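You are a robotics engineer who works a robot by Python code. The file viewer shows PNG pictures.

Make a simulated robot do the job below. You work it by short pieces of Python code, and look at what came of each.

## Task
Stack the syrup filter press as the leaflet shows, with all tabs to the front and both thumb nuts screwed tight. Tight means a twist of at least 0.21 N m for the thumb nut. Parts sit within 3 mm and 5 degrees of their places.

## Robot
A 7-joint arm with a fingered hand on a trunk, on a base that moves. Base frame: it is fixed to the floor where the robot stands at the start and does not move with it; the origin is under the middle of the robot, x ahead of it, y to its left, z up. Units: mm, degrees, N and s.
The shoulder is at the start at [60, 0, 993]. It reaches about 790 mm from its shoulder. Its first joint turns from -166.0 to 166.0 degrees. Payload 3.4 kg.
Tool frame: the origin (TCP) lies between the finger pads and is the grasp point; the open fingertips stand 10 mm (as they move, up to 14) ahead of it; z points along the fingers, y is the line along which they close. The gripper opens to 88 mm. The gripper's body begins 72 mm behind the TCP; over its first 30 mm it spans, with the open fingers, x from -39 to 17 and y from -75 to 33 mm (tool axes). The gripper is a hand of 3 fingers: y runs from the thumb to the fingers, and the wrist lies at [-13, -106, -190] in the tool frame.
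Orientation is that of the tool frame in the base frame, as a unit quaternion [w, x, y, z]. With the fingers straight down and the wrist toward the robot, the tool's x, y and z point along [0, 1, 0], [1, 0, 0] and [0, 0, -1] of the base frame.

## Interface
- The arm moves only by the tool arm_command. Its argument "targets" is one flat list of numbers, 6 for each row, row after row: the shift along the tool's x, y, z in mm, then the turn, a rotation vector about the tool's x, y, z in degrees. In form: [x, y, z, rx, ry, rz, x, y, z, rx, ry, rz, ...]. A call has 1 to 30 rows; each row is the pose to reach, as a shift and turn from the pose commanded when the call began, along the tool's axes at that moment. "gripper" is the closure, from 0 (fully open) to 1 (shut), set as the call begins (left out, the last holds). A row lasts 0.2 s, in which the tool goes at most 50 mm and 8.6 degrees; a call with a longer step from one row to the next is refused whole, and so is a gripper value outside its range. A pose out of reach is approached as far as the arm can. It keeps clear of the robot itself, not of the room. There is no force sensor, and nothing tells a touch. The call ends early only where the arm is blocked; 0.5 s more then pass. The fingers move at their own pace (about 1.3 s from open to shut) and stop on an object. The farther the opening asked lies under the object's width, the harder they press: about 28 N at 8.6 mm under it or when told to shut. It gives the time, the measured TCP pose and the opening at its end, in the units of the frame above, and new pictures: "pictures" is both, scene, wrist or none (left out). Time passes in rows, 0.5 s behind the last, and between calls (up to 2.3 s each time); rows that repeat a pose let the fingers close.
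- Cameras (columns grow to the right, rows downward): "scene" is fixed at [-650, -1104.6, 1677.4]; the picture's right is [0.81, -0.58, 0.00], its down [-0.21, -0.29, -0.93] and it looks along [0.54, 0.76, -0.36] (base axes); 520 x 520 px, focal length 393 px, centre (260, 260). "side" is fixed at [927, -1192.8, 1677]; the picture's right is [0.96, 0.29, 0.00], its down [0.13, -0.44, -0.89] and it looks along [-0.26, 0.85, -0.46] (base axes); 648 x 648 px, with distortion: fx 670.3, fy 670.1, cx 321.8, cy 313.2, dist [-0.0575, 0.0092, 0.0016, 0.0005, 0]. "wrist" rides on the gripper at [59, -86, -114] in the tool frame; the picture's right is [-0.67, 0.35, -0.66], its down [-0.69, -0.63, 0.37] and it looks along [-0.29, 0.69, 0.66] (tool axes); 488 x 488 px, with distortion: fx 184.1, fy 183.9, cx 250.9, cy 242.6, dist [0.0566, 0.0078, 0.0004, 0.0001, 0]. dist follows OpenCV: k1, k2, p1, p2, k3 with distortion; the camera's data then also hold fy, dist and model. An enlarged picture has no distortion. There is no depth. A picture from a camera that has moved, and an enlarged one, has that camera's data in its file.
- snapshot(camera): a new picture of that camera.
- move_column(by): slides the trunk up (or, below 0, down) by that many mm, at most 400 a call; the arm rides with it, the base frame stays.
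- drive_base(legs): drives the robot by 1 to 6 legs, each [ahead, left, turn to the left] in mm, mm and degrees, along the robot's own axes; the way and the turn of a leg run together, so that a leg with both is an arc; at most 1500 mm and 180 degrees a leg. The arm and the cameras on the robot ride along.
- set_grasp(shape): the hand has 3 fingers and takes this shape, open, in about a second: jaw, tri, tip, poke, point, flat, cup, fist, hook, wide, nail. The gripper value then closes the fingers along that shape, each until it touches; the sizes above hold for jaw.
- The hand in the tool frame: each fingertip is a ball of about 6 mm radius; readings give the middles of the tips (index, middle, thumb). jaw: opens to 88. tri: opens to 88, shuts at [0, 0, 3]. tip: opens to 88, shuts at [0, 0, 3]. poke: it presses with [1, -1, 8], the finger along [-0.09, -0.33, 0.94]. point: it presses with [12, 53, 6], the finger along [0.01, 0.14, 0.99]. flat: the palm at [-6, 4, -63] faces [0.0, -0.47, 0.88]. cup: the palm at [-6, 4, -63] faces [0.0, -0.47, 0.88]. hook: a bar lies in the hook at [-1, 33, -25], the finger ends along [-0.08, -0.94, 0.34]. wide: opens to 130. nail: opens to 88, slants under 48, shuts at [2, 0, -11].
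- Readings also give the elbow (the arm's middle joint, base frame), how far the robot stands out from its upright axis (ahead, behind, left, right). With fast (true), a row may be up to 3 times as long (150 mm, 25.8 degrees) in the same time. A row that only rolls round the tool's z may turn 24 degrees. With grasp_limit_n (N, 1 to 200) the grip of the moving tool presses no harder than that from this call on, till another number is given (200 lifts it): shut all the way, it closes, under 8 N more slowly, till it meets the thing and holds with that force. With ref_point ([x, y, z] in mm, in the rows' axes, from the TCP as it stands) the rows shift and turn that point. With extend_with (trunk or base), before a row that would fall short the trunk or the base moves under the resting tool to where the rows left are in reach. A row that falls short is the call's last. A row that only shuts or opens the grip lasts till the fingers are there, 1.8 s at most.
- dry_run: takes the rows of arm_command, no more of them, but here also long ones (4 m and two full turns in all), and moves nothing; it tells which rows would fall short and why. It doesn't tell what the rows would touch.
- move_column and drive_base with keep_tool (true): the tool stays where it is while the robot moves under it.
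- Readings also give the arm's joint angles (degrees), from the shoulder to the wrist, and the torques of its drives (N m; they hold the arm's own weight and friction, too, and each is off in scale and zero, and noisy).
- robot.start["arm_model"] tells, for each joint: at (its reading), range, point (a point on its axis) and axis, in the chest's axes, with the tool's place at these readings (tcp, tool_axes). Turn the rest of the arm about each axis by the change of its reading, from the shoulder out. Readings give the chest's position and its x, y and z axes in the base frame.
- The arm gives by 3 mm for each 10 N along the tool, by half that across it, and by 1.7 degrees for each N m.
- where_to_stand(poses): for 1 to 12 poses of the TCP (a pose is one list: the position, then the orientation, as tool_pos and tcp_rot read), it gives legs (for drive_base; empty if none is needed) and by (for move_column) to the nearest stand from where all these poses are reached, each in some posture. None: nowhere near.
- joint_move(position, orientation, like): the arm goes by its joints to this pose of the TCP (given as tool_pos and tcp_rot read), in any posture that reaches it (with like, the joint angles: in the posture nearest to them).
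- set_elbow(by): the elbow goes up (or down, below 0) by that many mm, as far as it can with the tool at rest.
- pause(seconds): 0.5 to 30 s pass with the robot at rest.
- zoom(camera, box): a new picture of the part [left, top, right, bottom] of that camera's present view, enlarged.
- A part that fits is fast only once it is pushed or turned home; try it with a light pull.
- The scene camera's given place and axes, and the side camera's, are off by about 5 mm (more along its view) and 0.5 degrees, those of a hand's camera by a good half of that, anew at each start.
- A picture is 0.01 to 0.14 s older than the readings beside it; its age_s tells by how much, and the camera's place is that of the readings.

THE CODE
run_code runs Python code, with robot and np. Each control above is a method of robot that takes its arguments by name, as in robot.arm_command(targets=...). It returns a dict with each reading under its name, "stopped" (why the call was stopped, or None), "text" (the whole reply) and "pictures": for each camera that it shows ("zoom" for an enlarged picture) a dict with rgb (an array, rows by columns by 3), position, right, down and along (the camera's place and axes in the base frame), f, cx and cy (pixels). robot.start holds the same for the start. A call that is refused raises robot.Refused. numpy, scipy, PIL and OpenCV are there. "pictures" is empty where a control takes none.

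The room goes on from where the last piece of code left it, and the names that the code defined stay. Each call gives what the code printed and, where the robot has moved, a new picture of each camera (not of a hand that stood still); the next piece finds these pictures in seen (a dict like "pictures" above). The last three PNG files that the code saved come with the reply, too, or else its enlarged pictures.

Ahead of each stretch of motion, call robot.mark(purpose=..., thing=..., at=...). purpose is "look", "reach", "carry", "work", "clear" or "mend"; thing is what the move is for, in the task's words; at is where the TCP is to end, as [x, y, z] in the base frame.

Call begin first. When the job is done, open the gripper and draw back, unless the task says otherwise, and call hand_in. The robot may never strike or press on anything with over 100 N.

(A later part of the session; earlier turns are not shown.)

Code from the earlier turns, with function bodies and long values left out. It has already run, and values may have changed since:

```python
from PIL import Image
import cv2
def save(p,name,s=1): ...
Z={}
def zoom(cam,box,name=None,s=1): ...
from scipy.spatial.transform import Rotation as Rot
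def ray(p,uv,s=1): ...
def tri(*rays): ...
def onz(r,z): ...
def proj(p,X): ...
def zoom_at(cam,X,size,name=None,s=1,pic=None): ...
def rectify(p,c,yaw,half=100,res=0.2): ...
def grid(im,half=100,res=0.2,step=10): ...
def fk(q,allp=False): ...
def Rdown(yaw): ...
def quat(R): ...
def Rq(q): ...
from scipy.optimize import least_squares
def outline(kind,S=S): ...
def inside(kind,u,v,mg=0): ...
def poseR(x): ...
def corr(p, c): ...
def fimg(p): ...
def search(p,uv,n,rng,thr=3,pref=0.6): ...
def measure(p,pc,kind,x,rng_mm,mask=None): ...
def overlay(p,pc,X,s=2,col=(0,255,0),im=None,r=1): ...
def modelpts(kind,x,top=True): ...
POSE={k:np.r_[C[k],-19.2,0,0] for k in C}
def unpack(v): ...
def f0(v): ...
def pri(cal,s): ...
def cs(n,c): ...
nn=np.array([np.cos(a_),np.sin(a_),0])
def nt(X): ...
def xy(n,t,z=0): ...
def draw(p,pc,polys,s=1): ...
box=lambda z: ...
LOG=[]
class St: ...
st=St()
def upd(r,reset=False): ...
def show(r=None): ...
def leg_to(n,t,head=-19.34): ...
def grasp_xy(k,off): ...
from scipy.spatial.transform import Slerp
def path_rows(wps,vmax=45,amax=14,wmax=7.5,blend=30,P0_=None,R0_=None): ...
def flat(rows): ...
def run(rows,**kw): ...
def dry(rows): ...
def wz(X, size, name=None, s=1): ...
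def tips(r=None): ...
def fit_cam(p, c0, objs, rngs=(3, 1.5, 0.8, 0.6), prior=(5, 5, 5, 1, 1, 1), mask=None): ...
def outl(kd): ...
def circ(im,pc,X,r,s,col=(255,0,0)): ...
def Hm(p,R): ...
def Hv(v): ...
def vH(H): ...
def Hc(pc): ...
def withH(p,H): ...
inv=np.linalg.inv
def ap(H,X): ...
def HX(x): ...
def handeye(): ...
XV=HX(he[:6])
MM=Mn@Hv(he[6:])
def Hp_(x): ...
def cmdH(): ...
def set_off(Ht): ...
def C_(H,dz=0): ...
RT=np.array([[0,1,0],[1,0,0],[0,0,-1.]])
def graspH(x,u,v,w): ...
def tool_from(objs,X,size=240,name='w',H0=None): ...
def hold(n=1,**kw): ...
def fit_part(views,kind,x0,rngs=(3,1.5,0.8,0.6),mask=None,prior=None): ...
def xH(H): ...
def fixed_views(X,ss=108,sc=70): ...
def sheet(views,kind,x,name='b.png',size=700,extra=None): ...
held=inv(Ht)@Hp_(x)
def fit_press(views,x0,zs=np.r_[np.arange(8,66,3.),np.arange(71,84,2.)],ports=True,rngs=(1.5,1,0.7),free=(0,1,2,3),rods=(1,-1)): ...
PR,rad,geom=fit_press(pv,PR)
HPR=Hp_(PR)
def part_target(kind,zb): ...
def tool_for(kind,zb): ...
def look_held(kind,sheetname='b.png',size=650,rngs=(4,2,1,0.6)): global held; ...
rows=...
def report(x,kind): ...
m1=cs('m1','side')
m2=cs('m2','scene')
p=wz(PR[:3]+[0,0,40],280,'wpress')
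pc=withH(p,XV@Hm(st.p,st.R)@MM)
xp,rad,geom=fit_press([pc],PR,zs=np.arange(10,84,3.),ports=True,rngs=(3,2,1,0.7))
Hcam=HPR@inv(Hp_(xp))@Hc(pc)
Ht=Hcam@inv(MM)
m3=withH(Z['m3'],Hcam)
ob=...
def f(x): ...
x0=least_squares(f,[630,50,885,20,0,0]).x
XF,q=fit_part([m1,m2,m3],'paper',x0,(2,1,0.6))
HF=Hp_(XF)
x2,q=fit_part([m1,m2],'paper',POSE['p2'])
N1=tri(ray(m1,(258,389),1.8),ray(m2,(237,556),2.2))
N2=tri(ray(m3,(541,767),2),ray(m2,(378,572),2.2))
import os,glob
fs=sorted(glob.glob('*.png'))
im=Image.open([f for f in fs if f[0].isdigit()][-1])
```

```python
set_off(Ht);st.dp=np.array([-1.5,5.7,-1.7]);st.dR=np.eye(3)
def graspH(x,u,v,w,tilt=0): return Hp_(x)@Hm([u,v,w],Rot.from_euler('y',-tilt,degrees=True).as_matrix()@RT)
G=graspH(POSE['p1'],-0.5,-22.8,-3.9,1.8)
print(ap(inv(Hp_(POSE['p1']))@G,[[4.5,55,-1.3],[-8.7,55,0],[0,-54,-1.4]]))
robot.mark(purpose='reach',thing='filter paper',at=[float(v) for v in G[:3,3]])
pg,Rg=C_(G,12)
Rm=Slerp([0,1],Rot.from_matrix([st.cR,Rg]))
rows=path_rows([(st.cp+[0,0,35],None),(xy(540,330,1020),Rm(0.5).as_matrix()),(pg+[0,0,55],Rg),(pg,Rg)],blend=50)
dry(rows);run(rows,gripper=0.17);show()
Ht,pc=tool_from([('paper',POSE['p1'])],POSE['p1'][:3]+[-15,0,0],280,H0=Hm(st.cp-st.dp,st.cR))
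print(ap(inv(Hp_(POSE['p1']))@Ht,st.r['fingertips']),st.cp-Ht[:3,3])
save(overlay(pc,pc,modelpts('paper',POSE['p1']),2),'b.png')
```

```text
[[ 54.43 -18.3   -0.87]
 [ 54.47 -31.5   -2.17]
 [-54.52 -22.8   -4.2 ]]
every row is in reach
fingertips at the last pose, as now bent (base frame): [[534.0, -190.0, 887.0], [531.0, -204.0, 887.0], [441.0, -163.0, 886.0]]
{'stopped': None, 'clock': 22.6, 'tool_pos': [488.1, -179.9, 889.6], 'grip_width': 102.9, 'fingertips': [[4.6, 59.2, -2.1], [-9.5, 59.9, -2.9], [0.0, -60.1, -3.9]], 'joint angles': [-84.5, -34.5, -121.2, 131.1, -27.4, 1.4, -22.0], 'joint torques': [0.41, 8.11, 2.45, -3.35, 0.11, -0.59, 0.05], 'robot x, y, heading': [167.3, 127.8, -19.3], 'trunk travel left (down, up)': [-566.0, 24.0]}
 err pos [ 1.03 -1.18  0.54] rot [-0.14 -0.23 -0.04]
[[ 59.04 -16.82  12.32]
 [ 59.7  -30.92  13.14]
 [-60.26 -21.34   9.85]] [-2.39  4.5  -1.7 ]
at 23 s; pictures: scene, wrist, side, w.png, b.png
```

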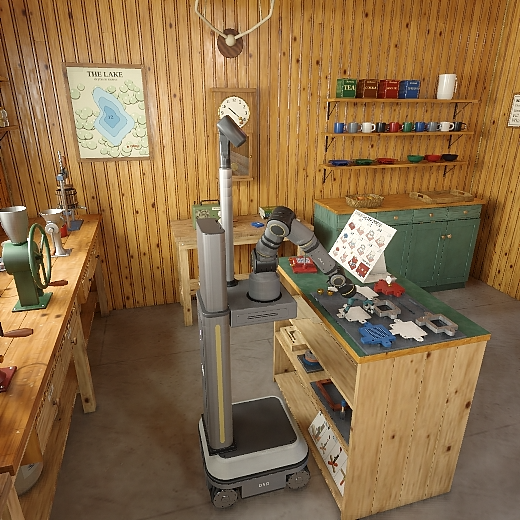

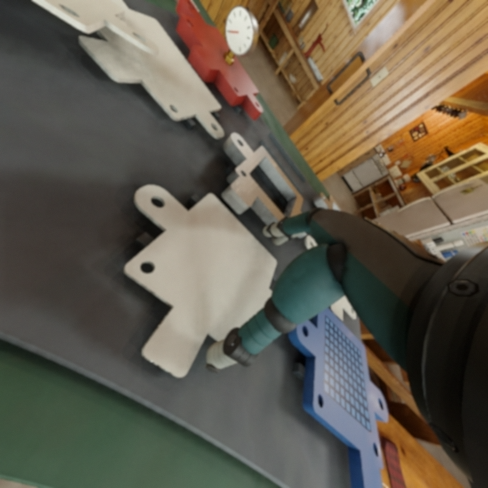

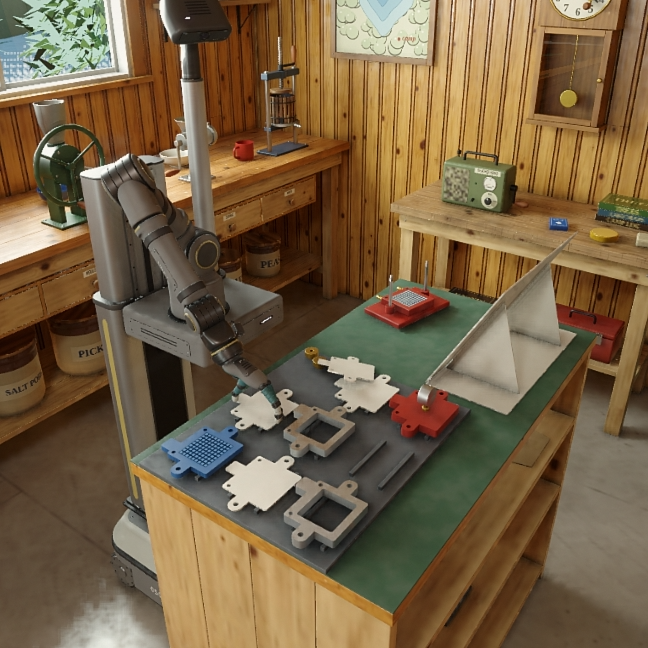

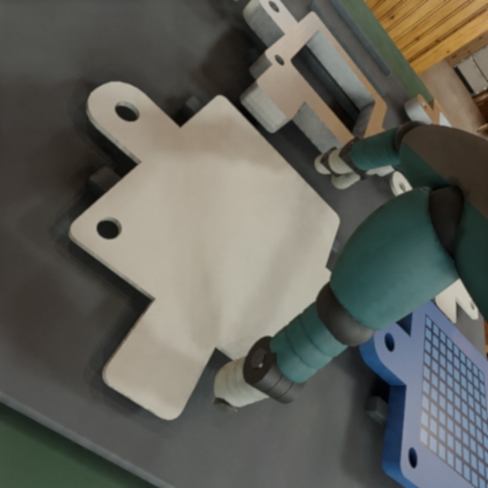

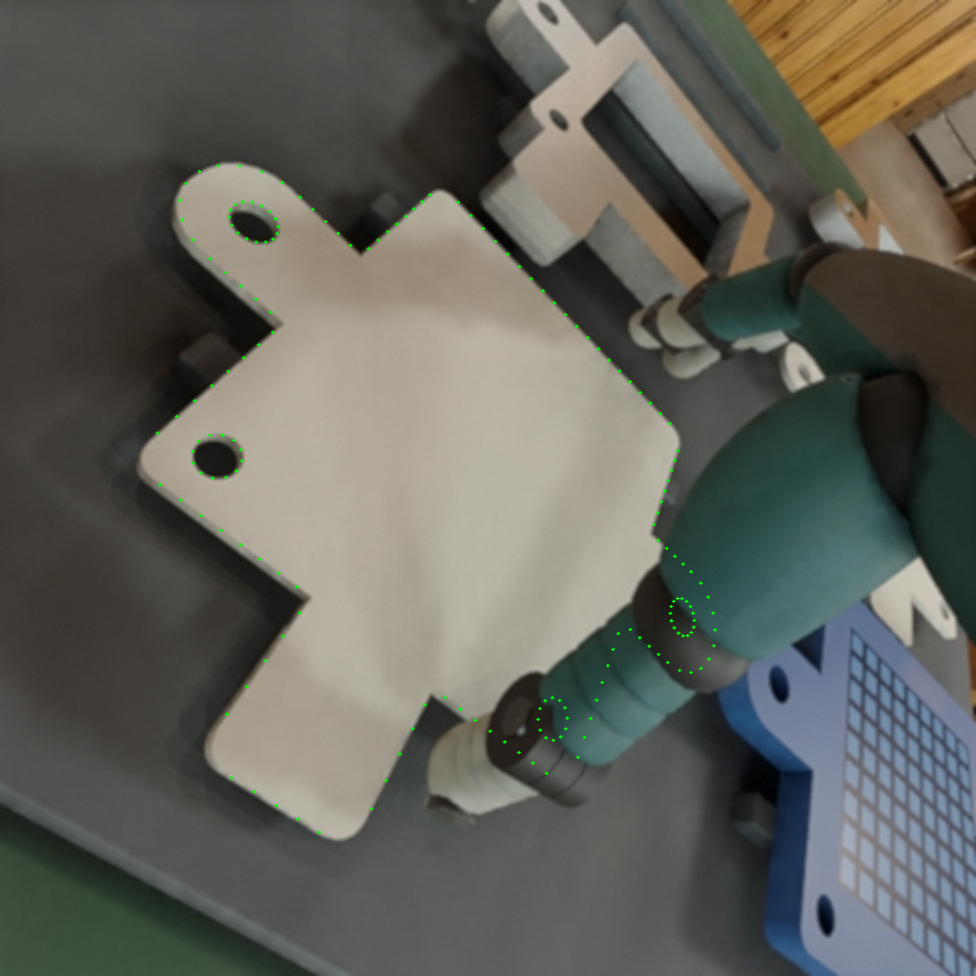

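```python
print(st.r['elbow'],nt(st.r['elbow']))
set_off(Ht)
run(path_rows([C_(G)],amax=6))
hold(1,gripper=0.36,grasp_limit_n=5);show()
WP=[]
def inhand(kind,tag=''):
    global held
    p=zoom('wrist',[60,130,380,450]);H0=Hm(st.cp-st.dp,st.dR.T@st.cR);pc=withH(p,H0@MM)
    xw,qw=fit_part([pc],kind,xH(H0@held),(3,1.5,0.8,0.5));held=inv(H0)@Hp_(xw)
    WP.append((st.r['clock'],p,held.copy(),zoom('wrist',[240,205,320,285]),zoom('wrist',[185,310,265,390])))
    c=[ap(held,[s*50,-23,0])[2] for s in(-1,1)]
    print(tag,st.r['clock'],xH(Hm([0,0,0],RT)@held),qw,'top edge at front/back (tool z)',np.array(c),st.r['fingertips'])
    return pc,xw
held=inv(G)@Hp_(POSE['p1'])
inhand('paper','closed')
robot.mark(purpose='carry',thing='filter paper',at=[float(v) for v in tool_for('paper',0)[:3,3]])
run(path_rows([(st.cp+[0,0,6],None)],amax=4));inhand('paper','lifted')
for i in range(3):
    upd(robot.pause(seconds=1.5));pc,xw=inhand('paper','wait')
save(np.vstack([np.hstack([w[j]['rgb'][::1,::1] for w in (WP[0],WP[1],WP[-1])]) for j in(3,4)]),'a.png')
save(overlay(pc,pc,modelpts('paper',xw),2),'b.png')
```

```text
[183.2, -56.1, 1297.0] [ 191.44    7.74 1297.  ]
{'stopped': None, 'clock': 24.4, 'tool_pos': [485.8, -179.7, 878.5], 'grip_width': 97.3, 'fingertips': [[5.1, 52.7, 0.8], [-8.3, 57.2, -1.1], [0.1, -56.8, -2.0]], 'joint angles': [-86.9, -35.7, -124.3, 130.6, -27.9, 0.3, -22.3], 'joint torques': [0.92, 7.0, 2.41, -2.78, -0.03, -0.29, -0.1], 'robot x, y, heading': [167.3, 127.8, -19.3], 'trunk travel left (down, up)': [-566.0, 24.0]}
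 err pos [-0.38  0.21  1.44] rot [ 0.01 -0.19 -0.17]
closed 24.4 [-0.48 23.94  3.32  0.07  4.33 -2.12] [(53, 96)] top edge at front/back (tool z) [-7.94 -0.39] [[5.1, 52.7, 0.8], [-8.3, 57.2, -1.1], [0.1, -56.8, -2.0]]
lifted 25.4 [ 1.09 24.03  2.23 -0.7   3.09 -3.56] [(73, 120)] top edge at front/back (tool z) [-6.35 -0.96] [[5.1, 47.6, 2.7], [-8.3, 57.2, -1.1], [0.0, -54.3, -1.3]]
wait 26.9 [ 3.09 23.9   0.25 -0.32  3.93 -1.12] [(66, 107)] top edge at front/back (tool z) [-4.12  2.72] [[4.7, 45.0, 2.9], [-9.4, 52.1, 0.7], [0.4, -49.7, 0.7]]
wait 28.4 [ 4.68 24.11 -2.17  0.03  5.97 -0.22] [(115, 139)] top edge at front/back (tool z) [-3.12  7.28] [[4.7, 45.0, 2.9], [-9.4, 52.1, 0.7], [0.4, -49.7, 0.7]]
wait 29.9 [ 4.74 24.12 -2.15  0.05  5.96 -0.28] [(118, 137)] top edge at front/back (tool z) [-3.15  7.23] [[4.7, 45.0, 2.9], [-9.4, 52.1, 0.7], [0.4, -49.7, 0.7]]
at 30 s; pictures: scene, wrist, side, a.png, b.png
```

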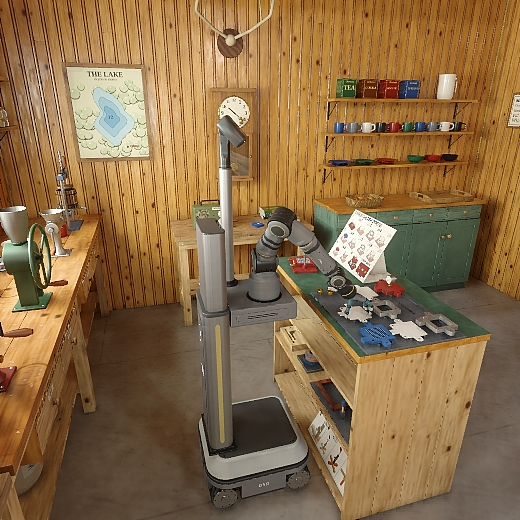

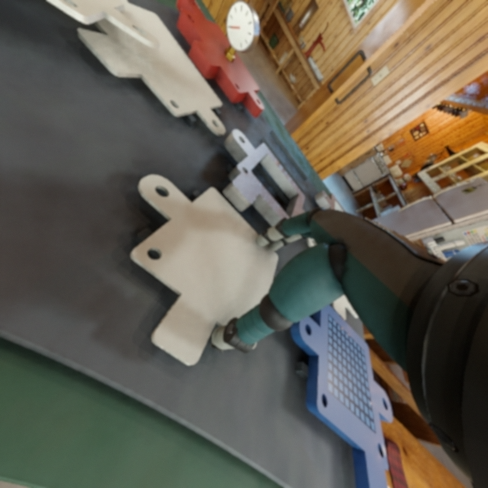

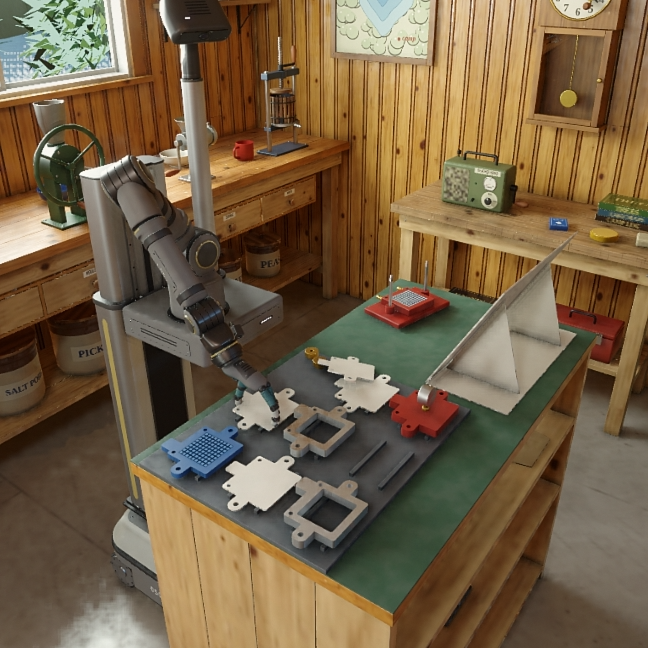

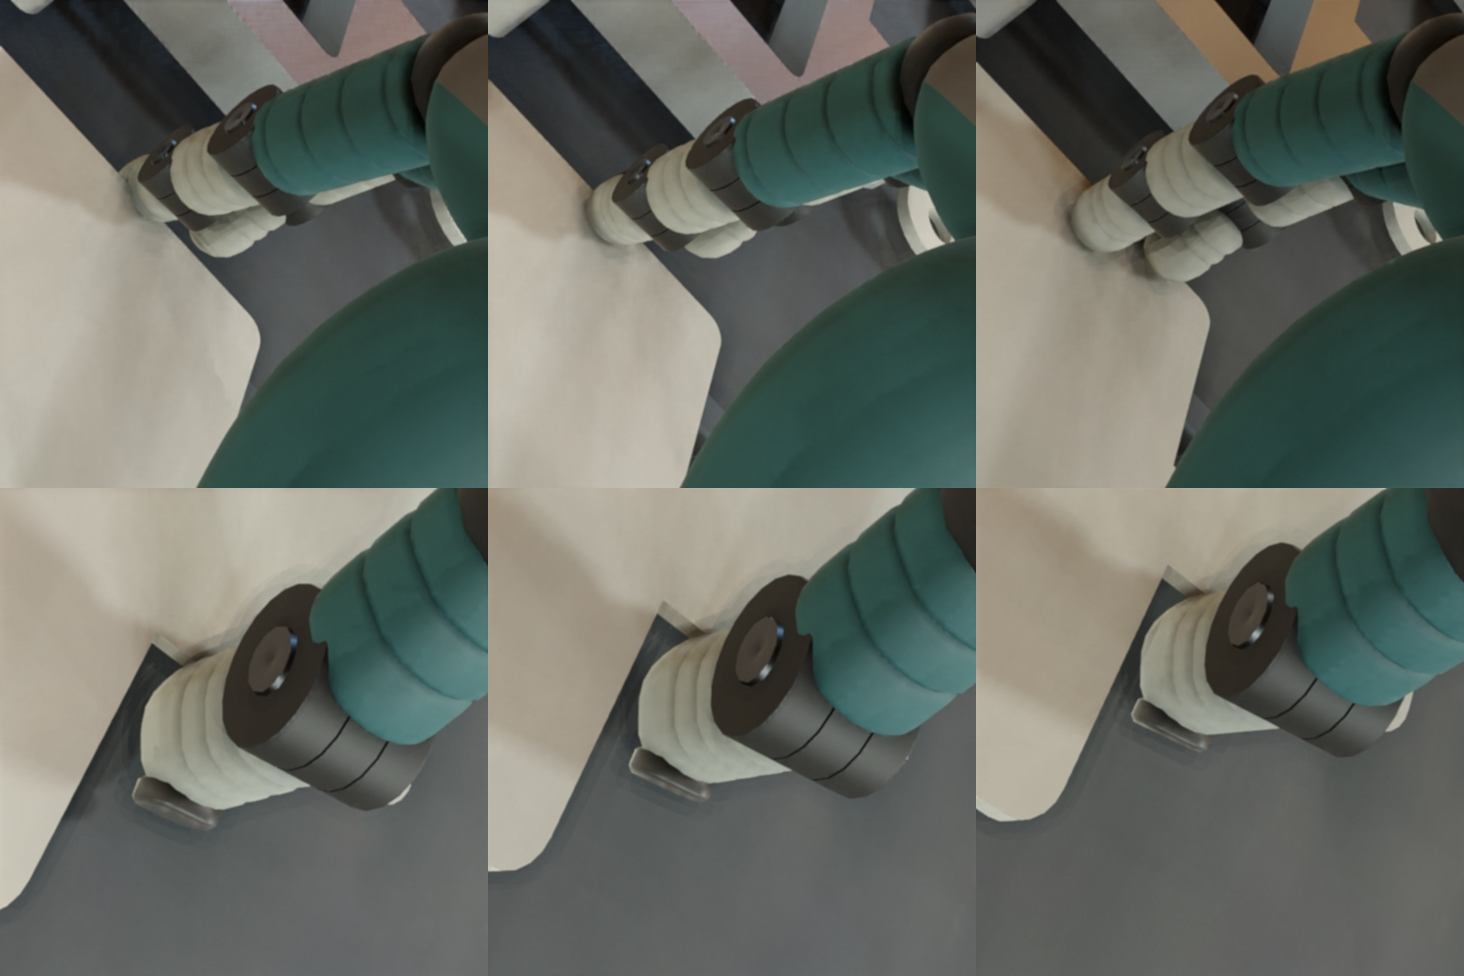

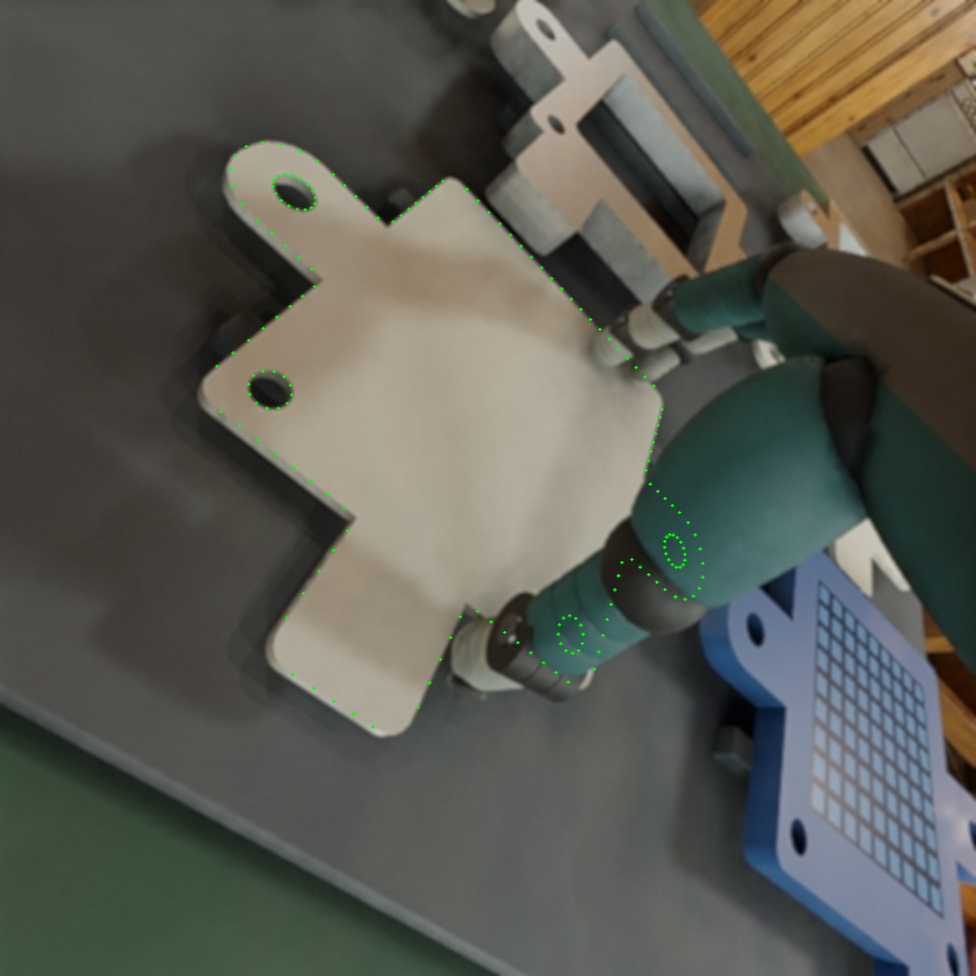

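```python
def multi_fit(views,kind,x0,n=10,sig=(2,2,3,1.5,3,3),seed=0,rngs=(3,1.5,0.8,0.5)):
    rg=np.random.default_rng(seed);best=None
    for i in range(n):
        xi=np.array(x0)+(rg.normal(size=6)*sig if i else 0)
        x,q=fit_part(views,kind,xi,rngs);s=sum(a for a,b in q)
        if best is None or s>best[2]: best=(x,q,s);x0=x
    x,q=fit_part(views,kind,best[0],(1,0.6,0.5))
    return x,q
H0=Hm([0,0,0],RT);ims=[]
for w in WP[:3]:
    pc=withH(w[1],H0@MM);x,q=multi_fit([pc],'paper',xH(H0@w[2]));h=inv(H0)@Hp_(x)
    print(w[0],x,q,ap(h,[[-50,-23,0],[50,-18,0],[50,-32,0]]))
    ims.append(overlay(pc,pc,modelpts('paper',x),1.3))
save(np.hstack(ims),'b.png')
fv=fixed_views(POSE['p1'][:3],80,50);x,q=multi_fit(fv,'paper',xw,n=4);print(x-POSE['p1'],q)
save(np.hstack([cv2.resize(f['rgb'],(900,900),interpolation=cv2.INTER_CUBIC) for f in fv]),'a.png')
T=ap(Hm(st.cp-st.dp,st.dR.T@st.cR),st.r['fingertips'])
save(np.hstack([cv2.resize(w[3]['rgb'][100:340,60:300],(640,640),interpolation=cv2.INTER_CUBIC) for w in WP[:3]]),'c.png')
```

```text
24.4 [-2.46 23.75  2.21 -0.66  1.85 -0.26] [(110, 150)] [[  1.33 -52.7   -3.94]
 [  5.17  47.3   -0.68]
 [ -8.83  47.14  -0.75]]
25.4 [ 0.67 23.96 -1.28 -0.48  6.   -0.14] [(113, 138)] [[  1.37 -49.24  -4.01]
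 [  5.54  50.25   6.46]
 [ -8.46  50.14   6.43]]
26.9 [ 4.68 24.12 -2.15  0.04  5.94 -0.25] [(111, 133)] [[  1.08 -45.02  -3.12]
 [  6.16  54.43   7.24]
 [ -7.84  54.45   7.18]]
[ 4.59  0.07  2.29 -0.05  4.    0.01] [(164, 181), (168, 192)]
at 30 s; pictures: b.png, a.png, c.png
```

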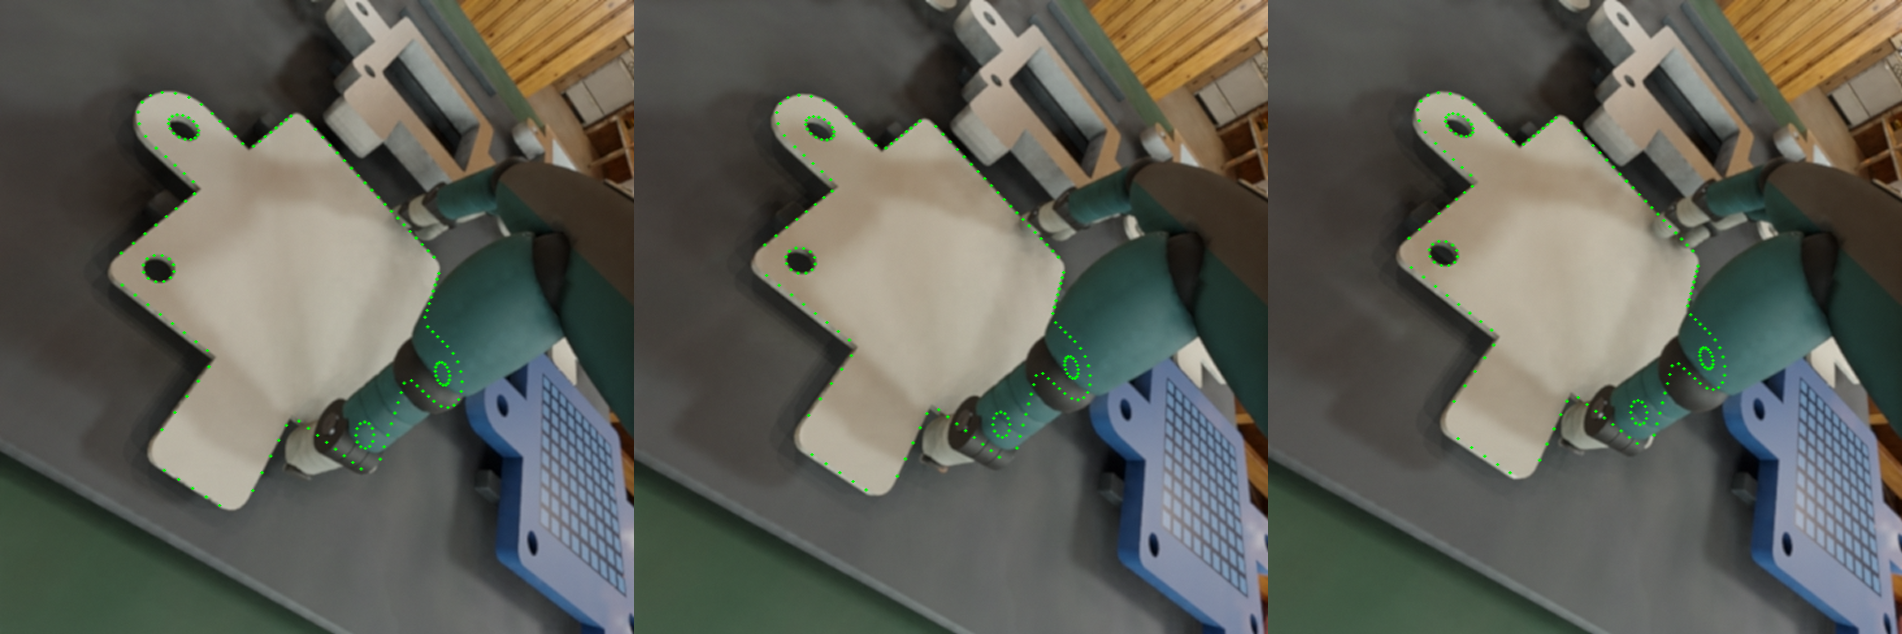

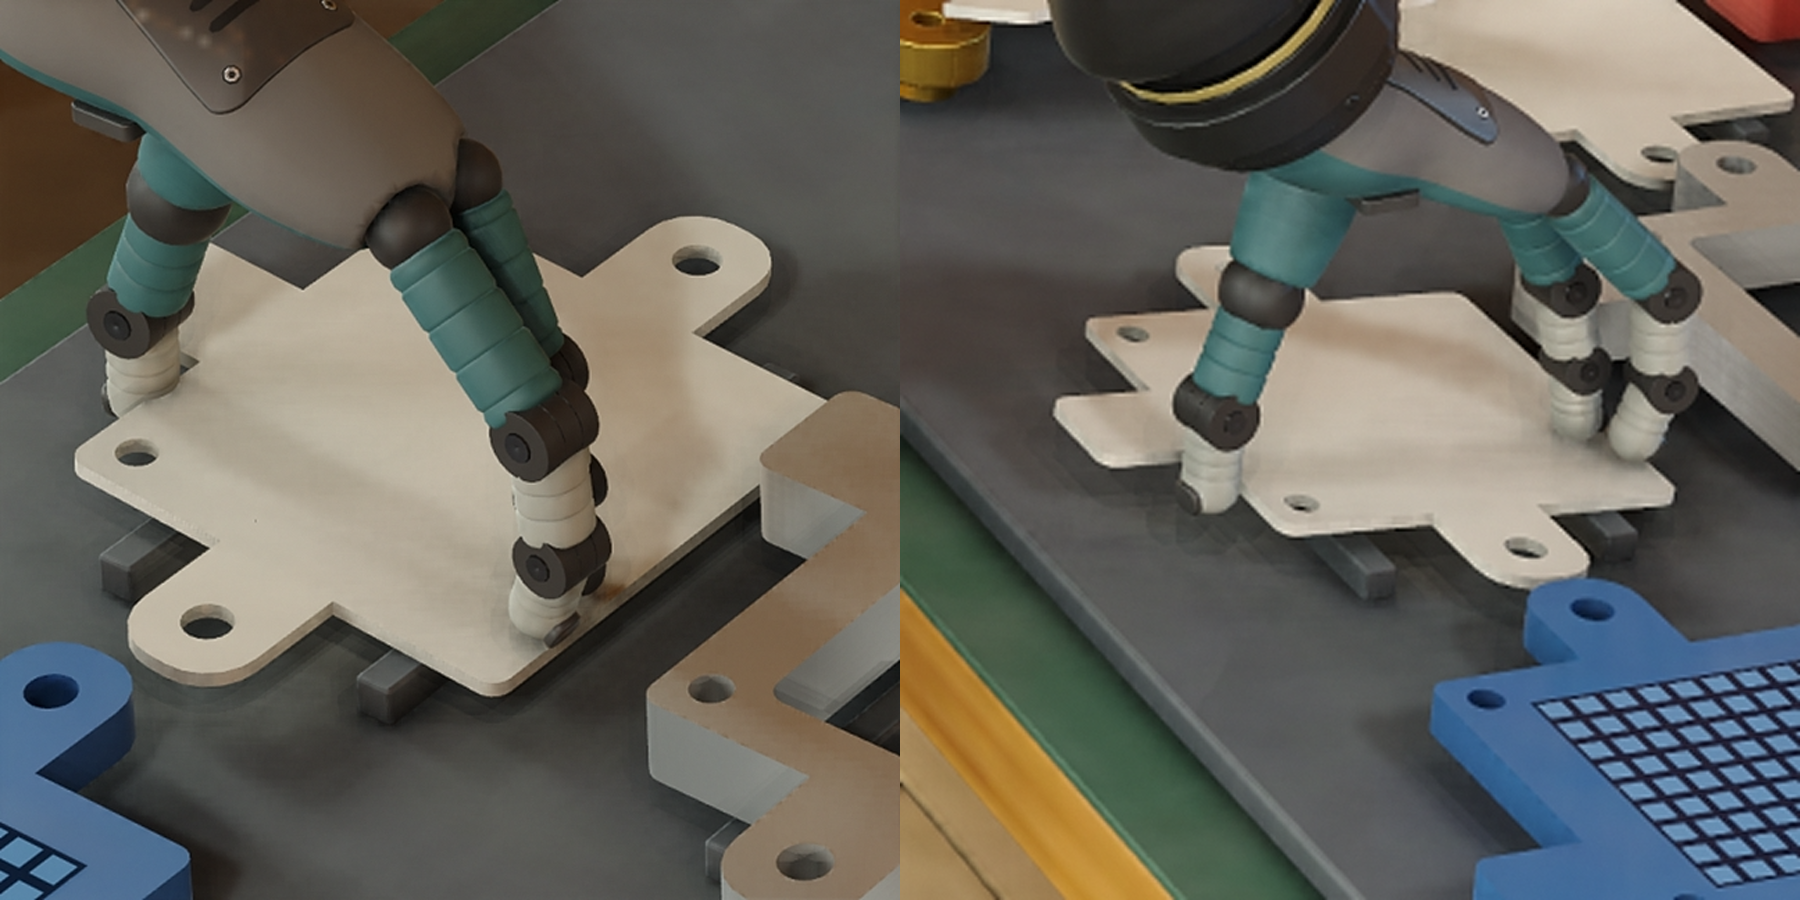

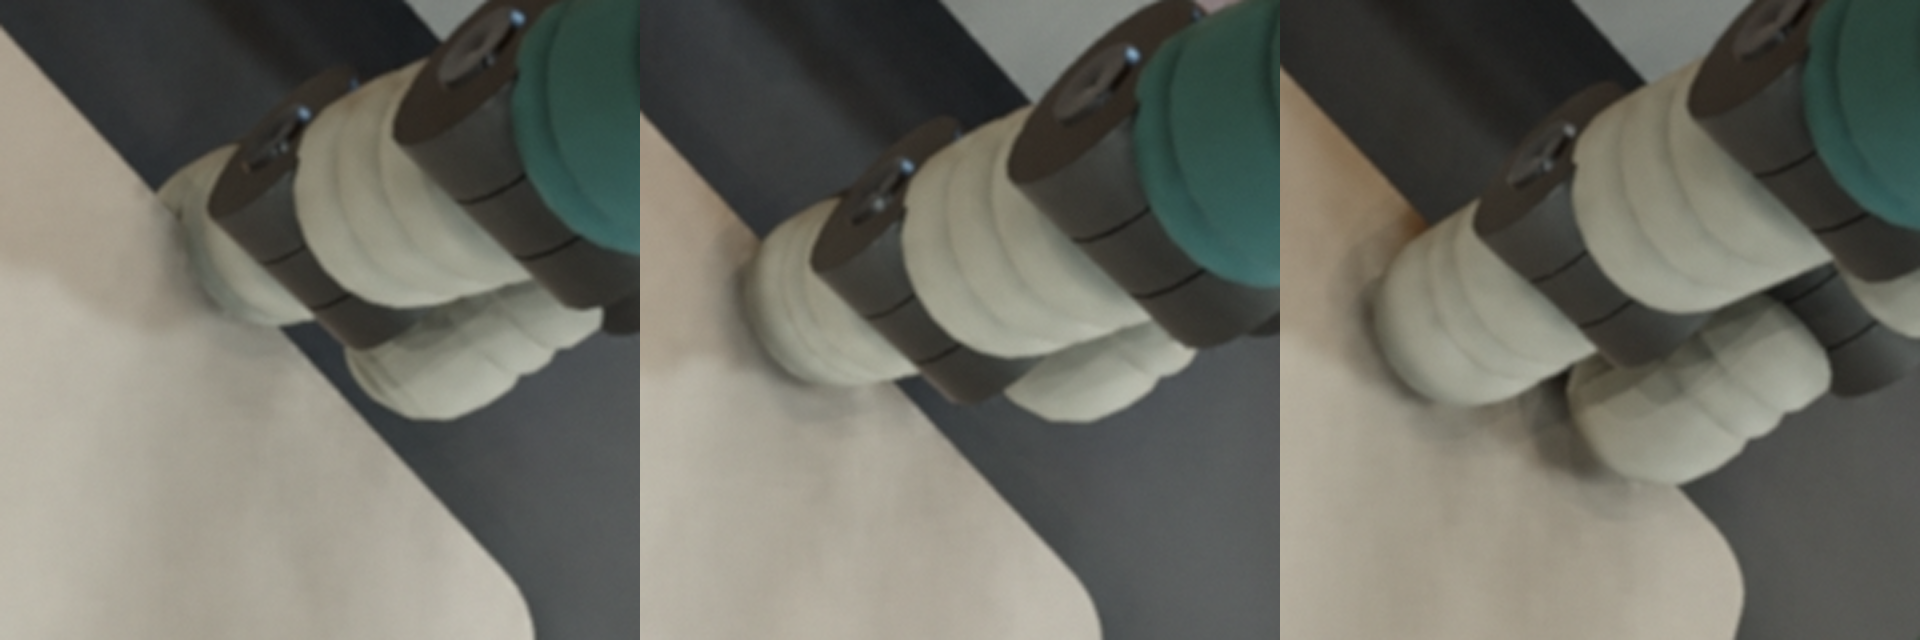

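```python
xg=POSE['p1'].copy();xg[:2]=x[:2]
G=graspH(xg,-0.5,-22.8,-4.6,0.3)
robot.mark(purpose='mend',thing='filter paper',at=[float(v) for v in G[:3,3]])
run([(st.cp.copy(),st.cR.copy()),(st.cp+2*nn,st.cR.copy()),(st.cp+4*nn,st.cR.copy())],gripper=0.15,grasp_limit_n=8);show()
fv=fixed_views(POSE['p1'][:3],80,50);x,q=fit_part(fv,'paper',xg);print(x-POSE['p1'],q)
POSE['p1']=x.copy();POSE['p1'][4:]=0
Ht,pc=tool_from([('paper',POSE['p1'])],POSE['p1'][:3]+[-15,0,0],280,H0=Hm(st.cp-st.dp,st.dR.T@st.cR))
print(ap(inv(Hp_(POSE['p1']))@Ht,st.r['fingertips']),st.cp-Ht[:3,3])
sheet(fv+[pc],'paper',x,'b2.png')
```

```text
{'stopped': None, 'clock': 31.3, 'tool_pos': [491.1, -182.3, 882.8], 'grip_width': 111.0, 'fingertips': [[4.9, 61.0, -5.6], [-8.9, 61.0, -2.9], [-0.3, -61.6, -6.1]], 'joint angles': [-87.2, -35.2, -123.6, 129.9, -27.4, 1.3, -21.8], 'joint torques': [0.28, 7.46, 2.24, -3.74, 0.11, -0.4, 0.01], 'robot x, y, heading': [167.3, 127.8, -19.3], 'trunk travel left (down, up)': [-566.0, 24.0]}
 err pos [ 1.15 -1.06 -0.26] rot [ 0.13  0.04 -0.23]
[ 4.25  0.1  -0.02  0.02 -0.02 -0.01] [(165, 185), (203, 219)]
[[ 59.94 -19.52   9.76]
 [ 60.01 -33.31   7.01]
 [-62.62 -24.55   6.68]] [-2.02  4.39 -1.96]
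at 31 s; pictures: scene, wrist, side, w.png
```

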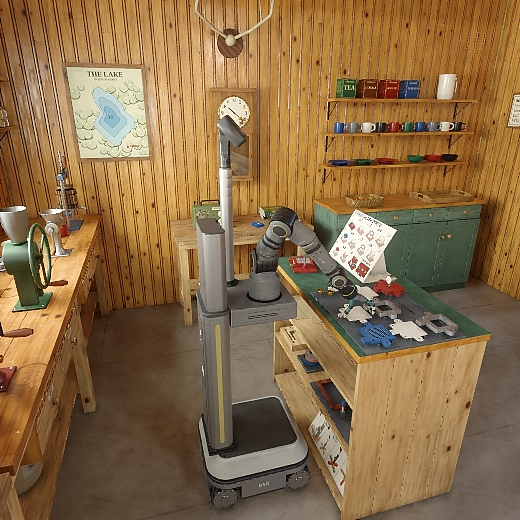

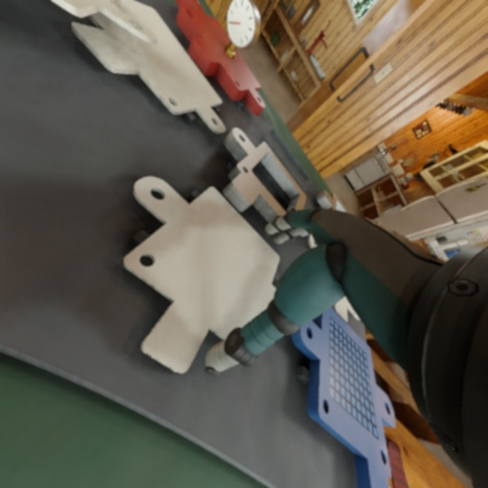

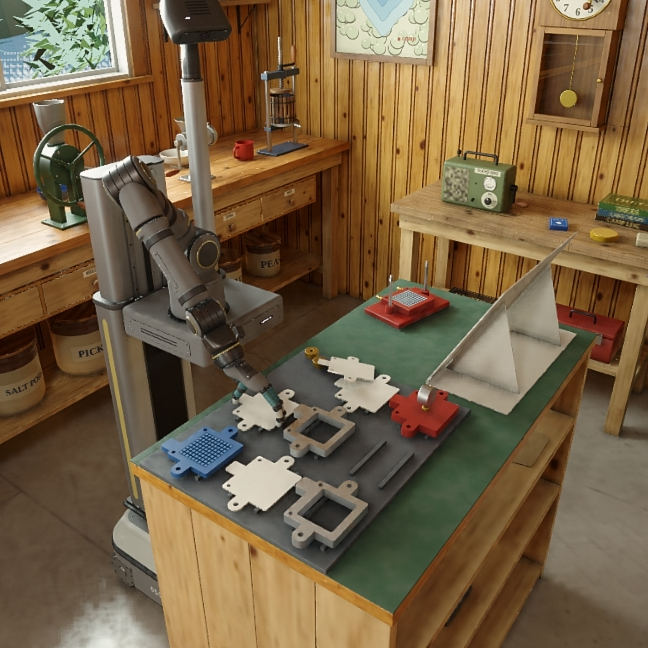

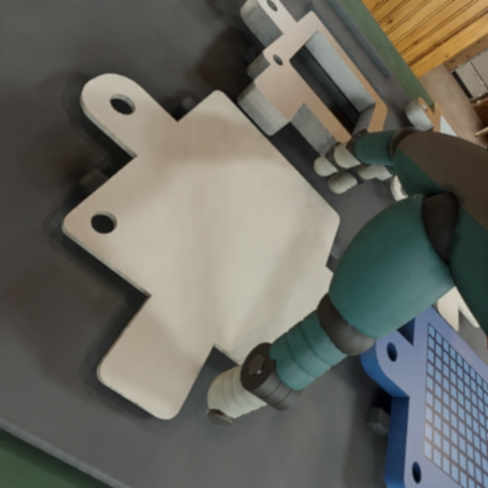

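```python
set_off(Ht)
G=graspH(POSE['p1'],0,-23,-4.6,0.3)
run(path_rows([C_(G)],amax=6))
hold(4,gripper=0.36,grasp_limit_n=8);show()
held=inv(G)@Hp_(POSE['p1']);WP=[]
def inhand(kind,tag='',v=-23):
    global held
    p=zoom('wrist',[60,130,380,450]);H0=Hm(st.cp-st.dp,st.dR.T@st.cR);pc=withH(p,H0@MM)
    xw,qw=multi_fit([pc],kind,xH(H0@held),n=4,sig=(1.5,1,2,1,2,2));held=inv(H0)@Hp_(xw)
    WP.append((st.r['clock'],p,held.copy(),zoom('wrist',[240,205,320,285]),zoom('wrist',[185,310,265,390])))
    print(tag,st.r['clock'],xH(Hm([0,0,0],RT)@held),qw,'tips in part',ap(inv(held),st.r['fingertips']).ravel())
    return pc,xw
inhand('paper','closed')
tp=ap(inv(held),st.r['fingertips'])
if np.all(abs(abs(tp[:,0])-54.5)<2):
    robot.mark(purpose='carry',thing='filter paper',at=[float(v) for v in tool_for('paper',0)[:3,3]])
    run(path_rows([(st.cp+[0,0,7],None)],amax=4));inhand('paper','lifted')
    for i in range(3):
        upd(robot.pause(seconds=1.5));pc,xw=inhand('paper','wait')
    save(np.vstack([np.hstack([w[j]['rgb'] for w in (WP[0],WP[1],WP[-1])]) for j in(3,4)]),'a.png')
```

```text
{'stopped': None, 'clock': 33.7, 'tool_pos': [491.9, -180.3, 877.0], 'grip_width': 93.9, 'fingertips': [[4.9, 54.0, 0.8], [-8.7, 53.2, 2.3], [0.3, -54.4, -1.5]], 'joint angles': [-90.8, -34.8, -126.7, 129.4, -27.0, 1.0, -21.2], 'joint torques': [1.02, 7.25, 2.37, -2.84, 0.01, -0.18, -0.08], 'robot x, y, heading': [167.3, 127.8, -19.3], 'trunk travel left (down, up)': [-566.0, 24.0]}
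 err pos [ 0.69 -0.02  0.91] rot [-0.11 -0.33 -0.31]
closed 33.7 [-0.98 22.96  3.94 -0.09  0.81  0.08] [(110, 139)] tips in part [ 55.07 -17.98  -3.94  54.32 -31.59  -5.43 -53.34 -22.75  -3.17]
lifted 34.6 [-0.62 23.15  1.6  -0.35  1.5  -3.68] [(111, 140)] tips in part [ 54.78 -17.82  -2.11  54.1  -31.3   -4.5  -54.9  -22.08  -3.87]
wait 36.1 [-0.18 22.94  1.47  0.09  1.74 -3.4 ] [(110, 136)] tips in part [ 54.2  -18.05  -1.7   54.42 -32.23  -4.04 -53.21 -22.99  -3.46]
wait 37.6 [-0.22 22.91  1.5   0.05  1.78 -3.38] [(111, 136)] tips in part [ 54.25 -18.    -1.68  54.48 -32.18  -4.01 -53.16 -22.99  -3.51]
wait 39.1 [ 0.42 23.33  1.78 -0.16  1.89 -3.83] [(109, 137)] tips in part [ 54.36 -17.93  -1.29  53.98 -32.35  -4.48 -54.2  -22.65  -4.19]
at 39 s; pictures: scene, wrist, side, a.png
```

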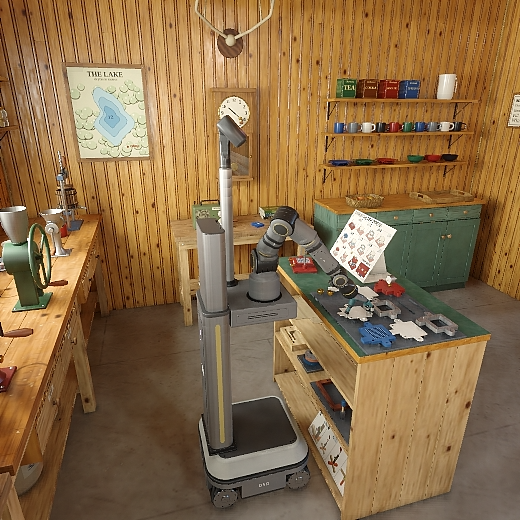

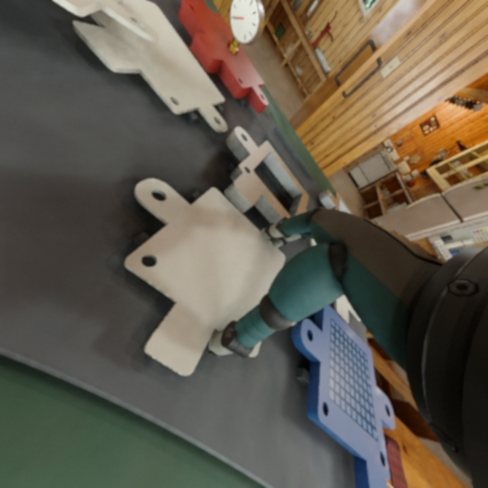

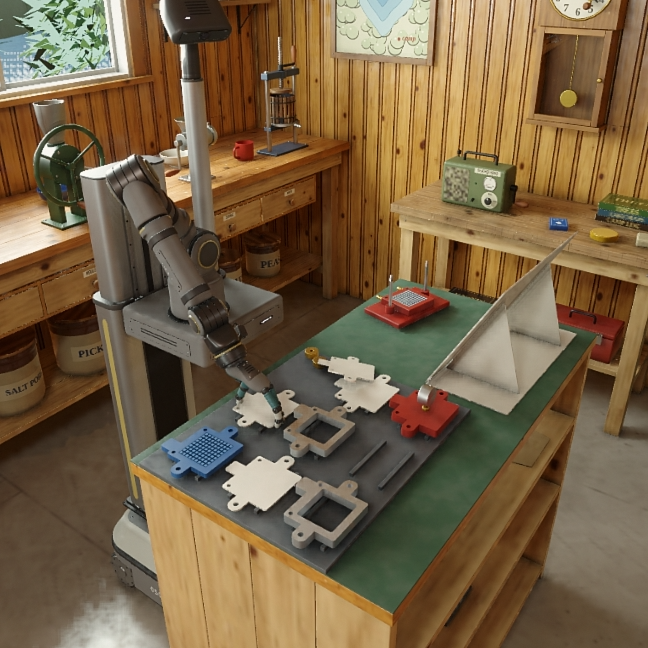

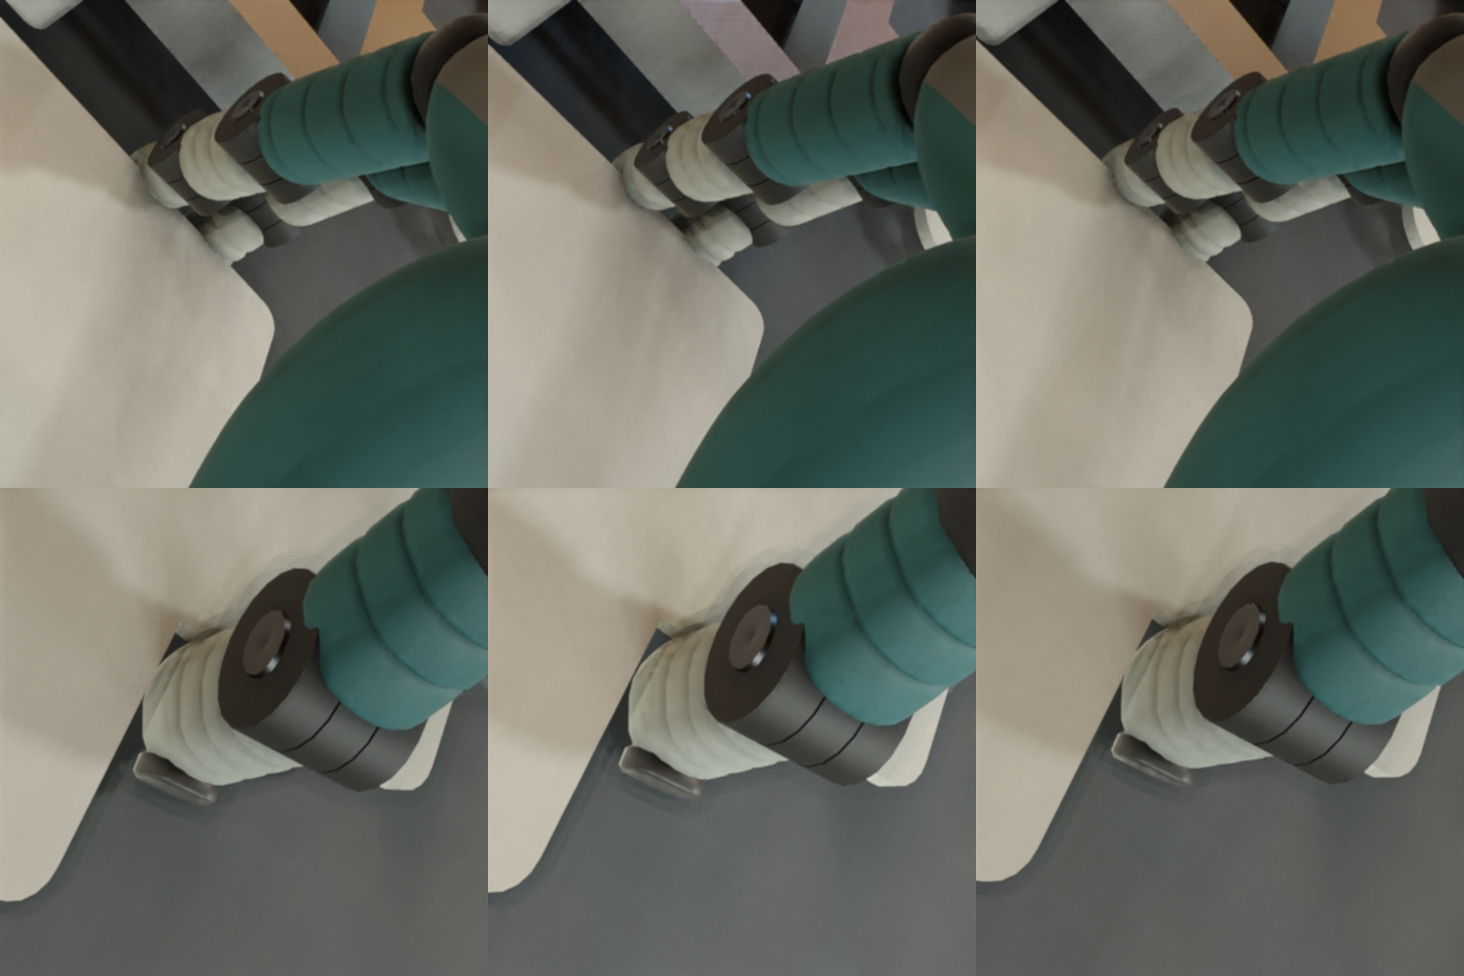

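```python
fv=fixed_views(POSE['p1'][:3],80,50);x,q=multi_fit(fv,'paper',xw,n=3);print(x-POSE['p1'],q)
print(ap(Hp_(x),[[29,50,-3],[-29,50,-3],[29,-50,-3],[-29,-50,-3]])[:,2]-879.6)
save(np.hstack([cv2.resize(f['rgb'],(900,900),interpolation=cv2.INTER_CUBIC) for f in fv]),'a.png')
for l in LOG[-6:]: print(l['clock'],l['grip_width'],l['fingertips'])
```

```text
[ 0.5   0.33  4.12 -0.24  1.39 -3.77] [(150, 166), (175, 196)]
[0.18 1.59 6.75 8.16]
32.2 111.0 [[4.9, 61.0, -5.6], [-8.9, 61.0, -2.9], [-0.3, -61.6, -6.1]]
33.7 93.9 [[4.9, 54.0, 0.8], [-8.7, 53.2, 2.3], [0.3, -54.4, -1.5]]
34.6 93.5 [[4.9, 54.0, 0.8], [-8.7, 53.2, 2.3], [1.2, -55.7, -0.6]]
36.1 93.6 [[4.9, 54.0, 0.8], [-9.4, 54.2, 2.3], [-0.3, -53.4, -1.0]]
37.6 93.6 [[4.9, 54.0, 0.8], [-9.4, 54.2, 2.3], [-0.3, -53.4, -1.0]]
39.1 94.3 [[5.2, 54.7, 0.1], [-9.4, 54.2, 2.3], [0.6, -53.9, -0.9]]
at 39 s; pictures: a.png
```

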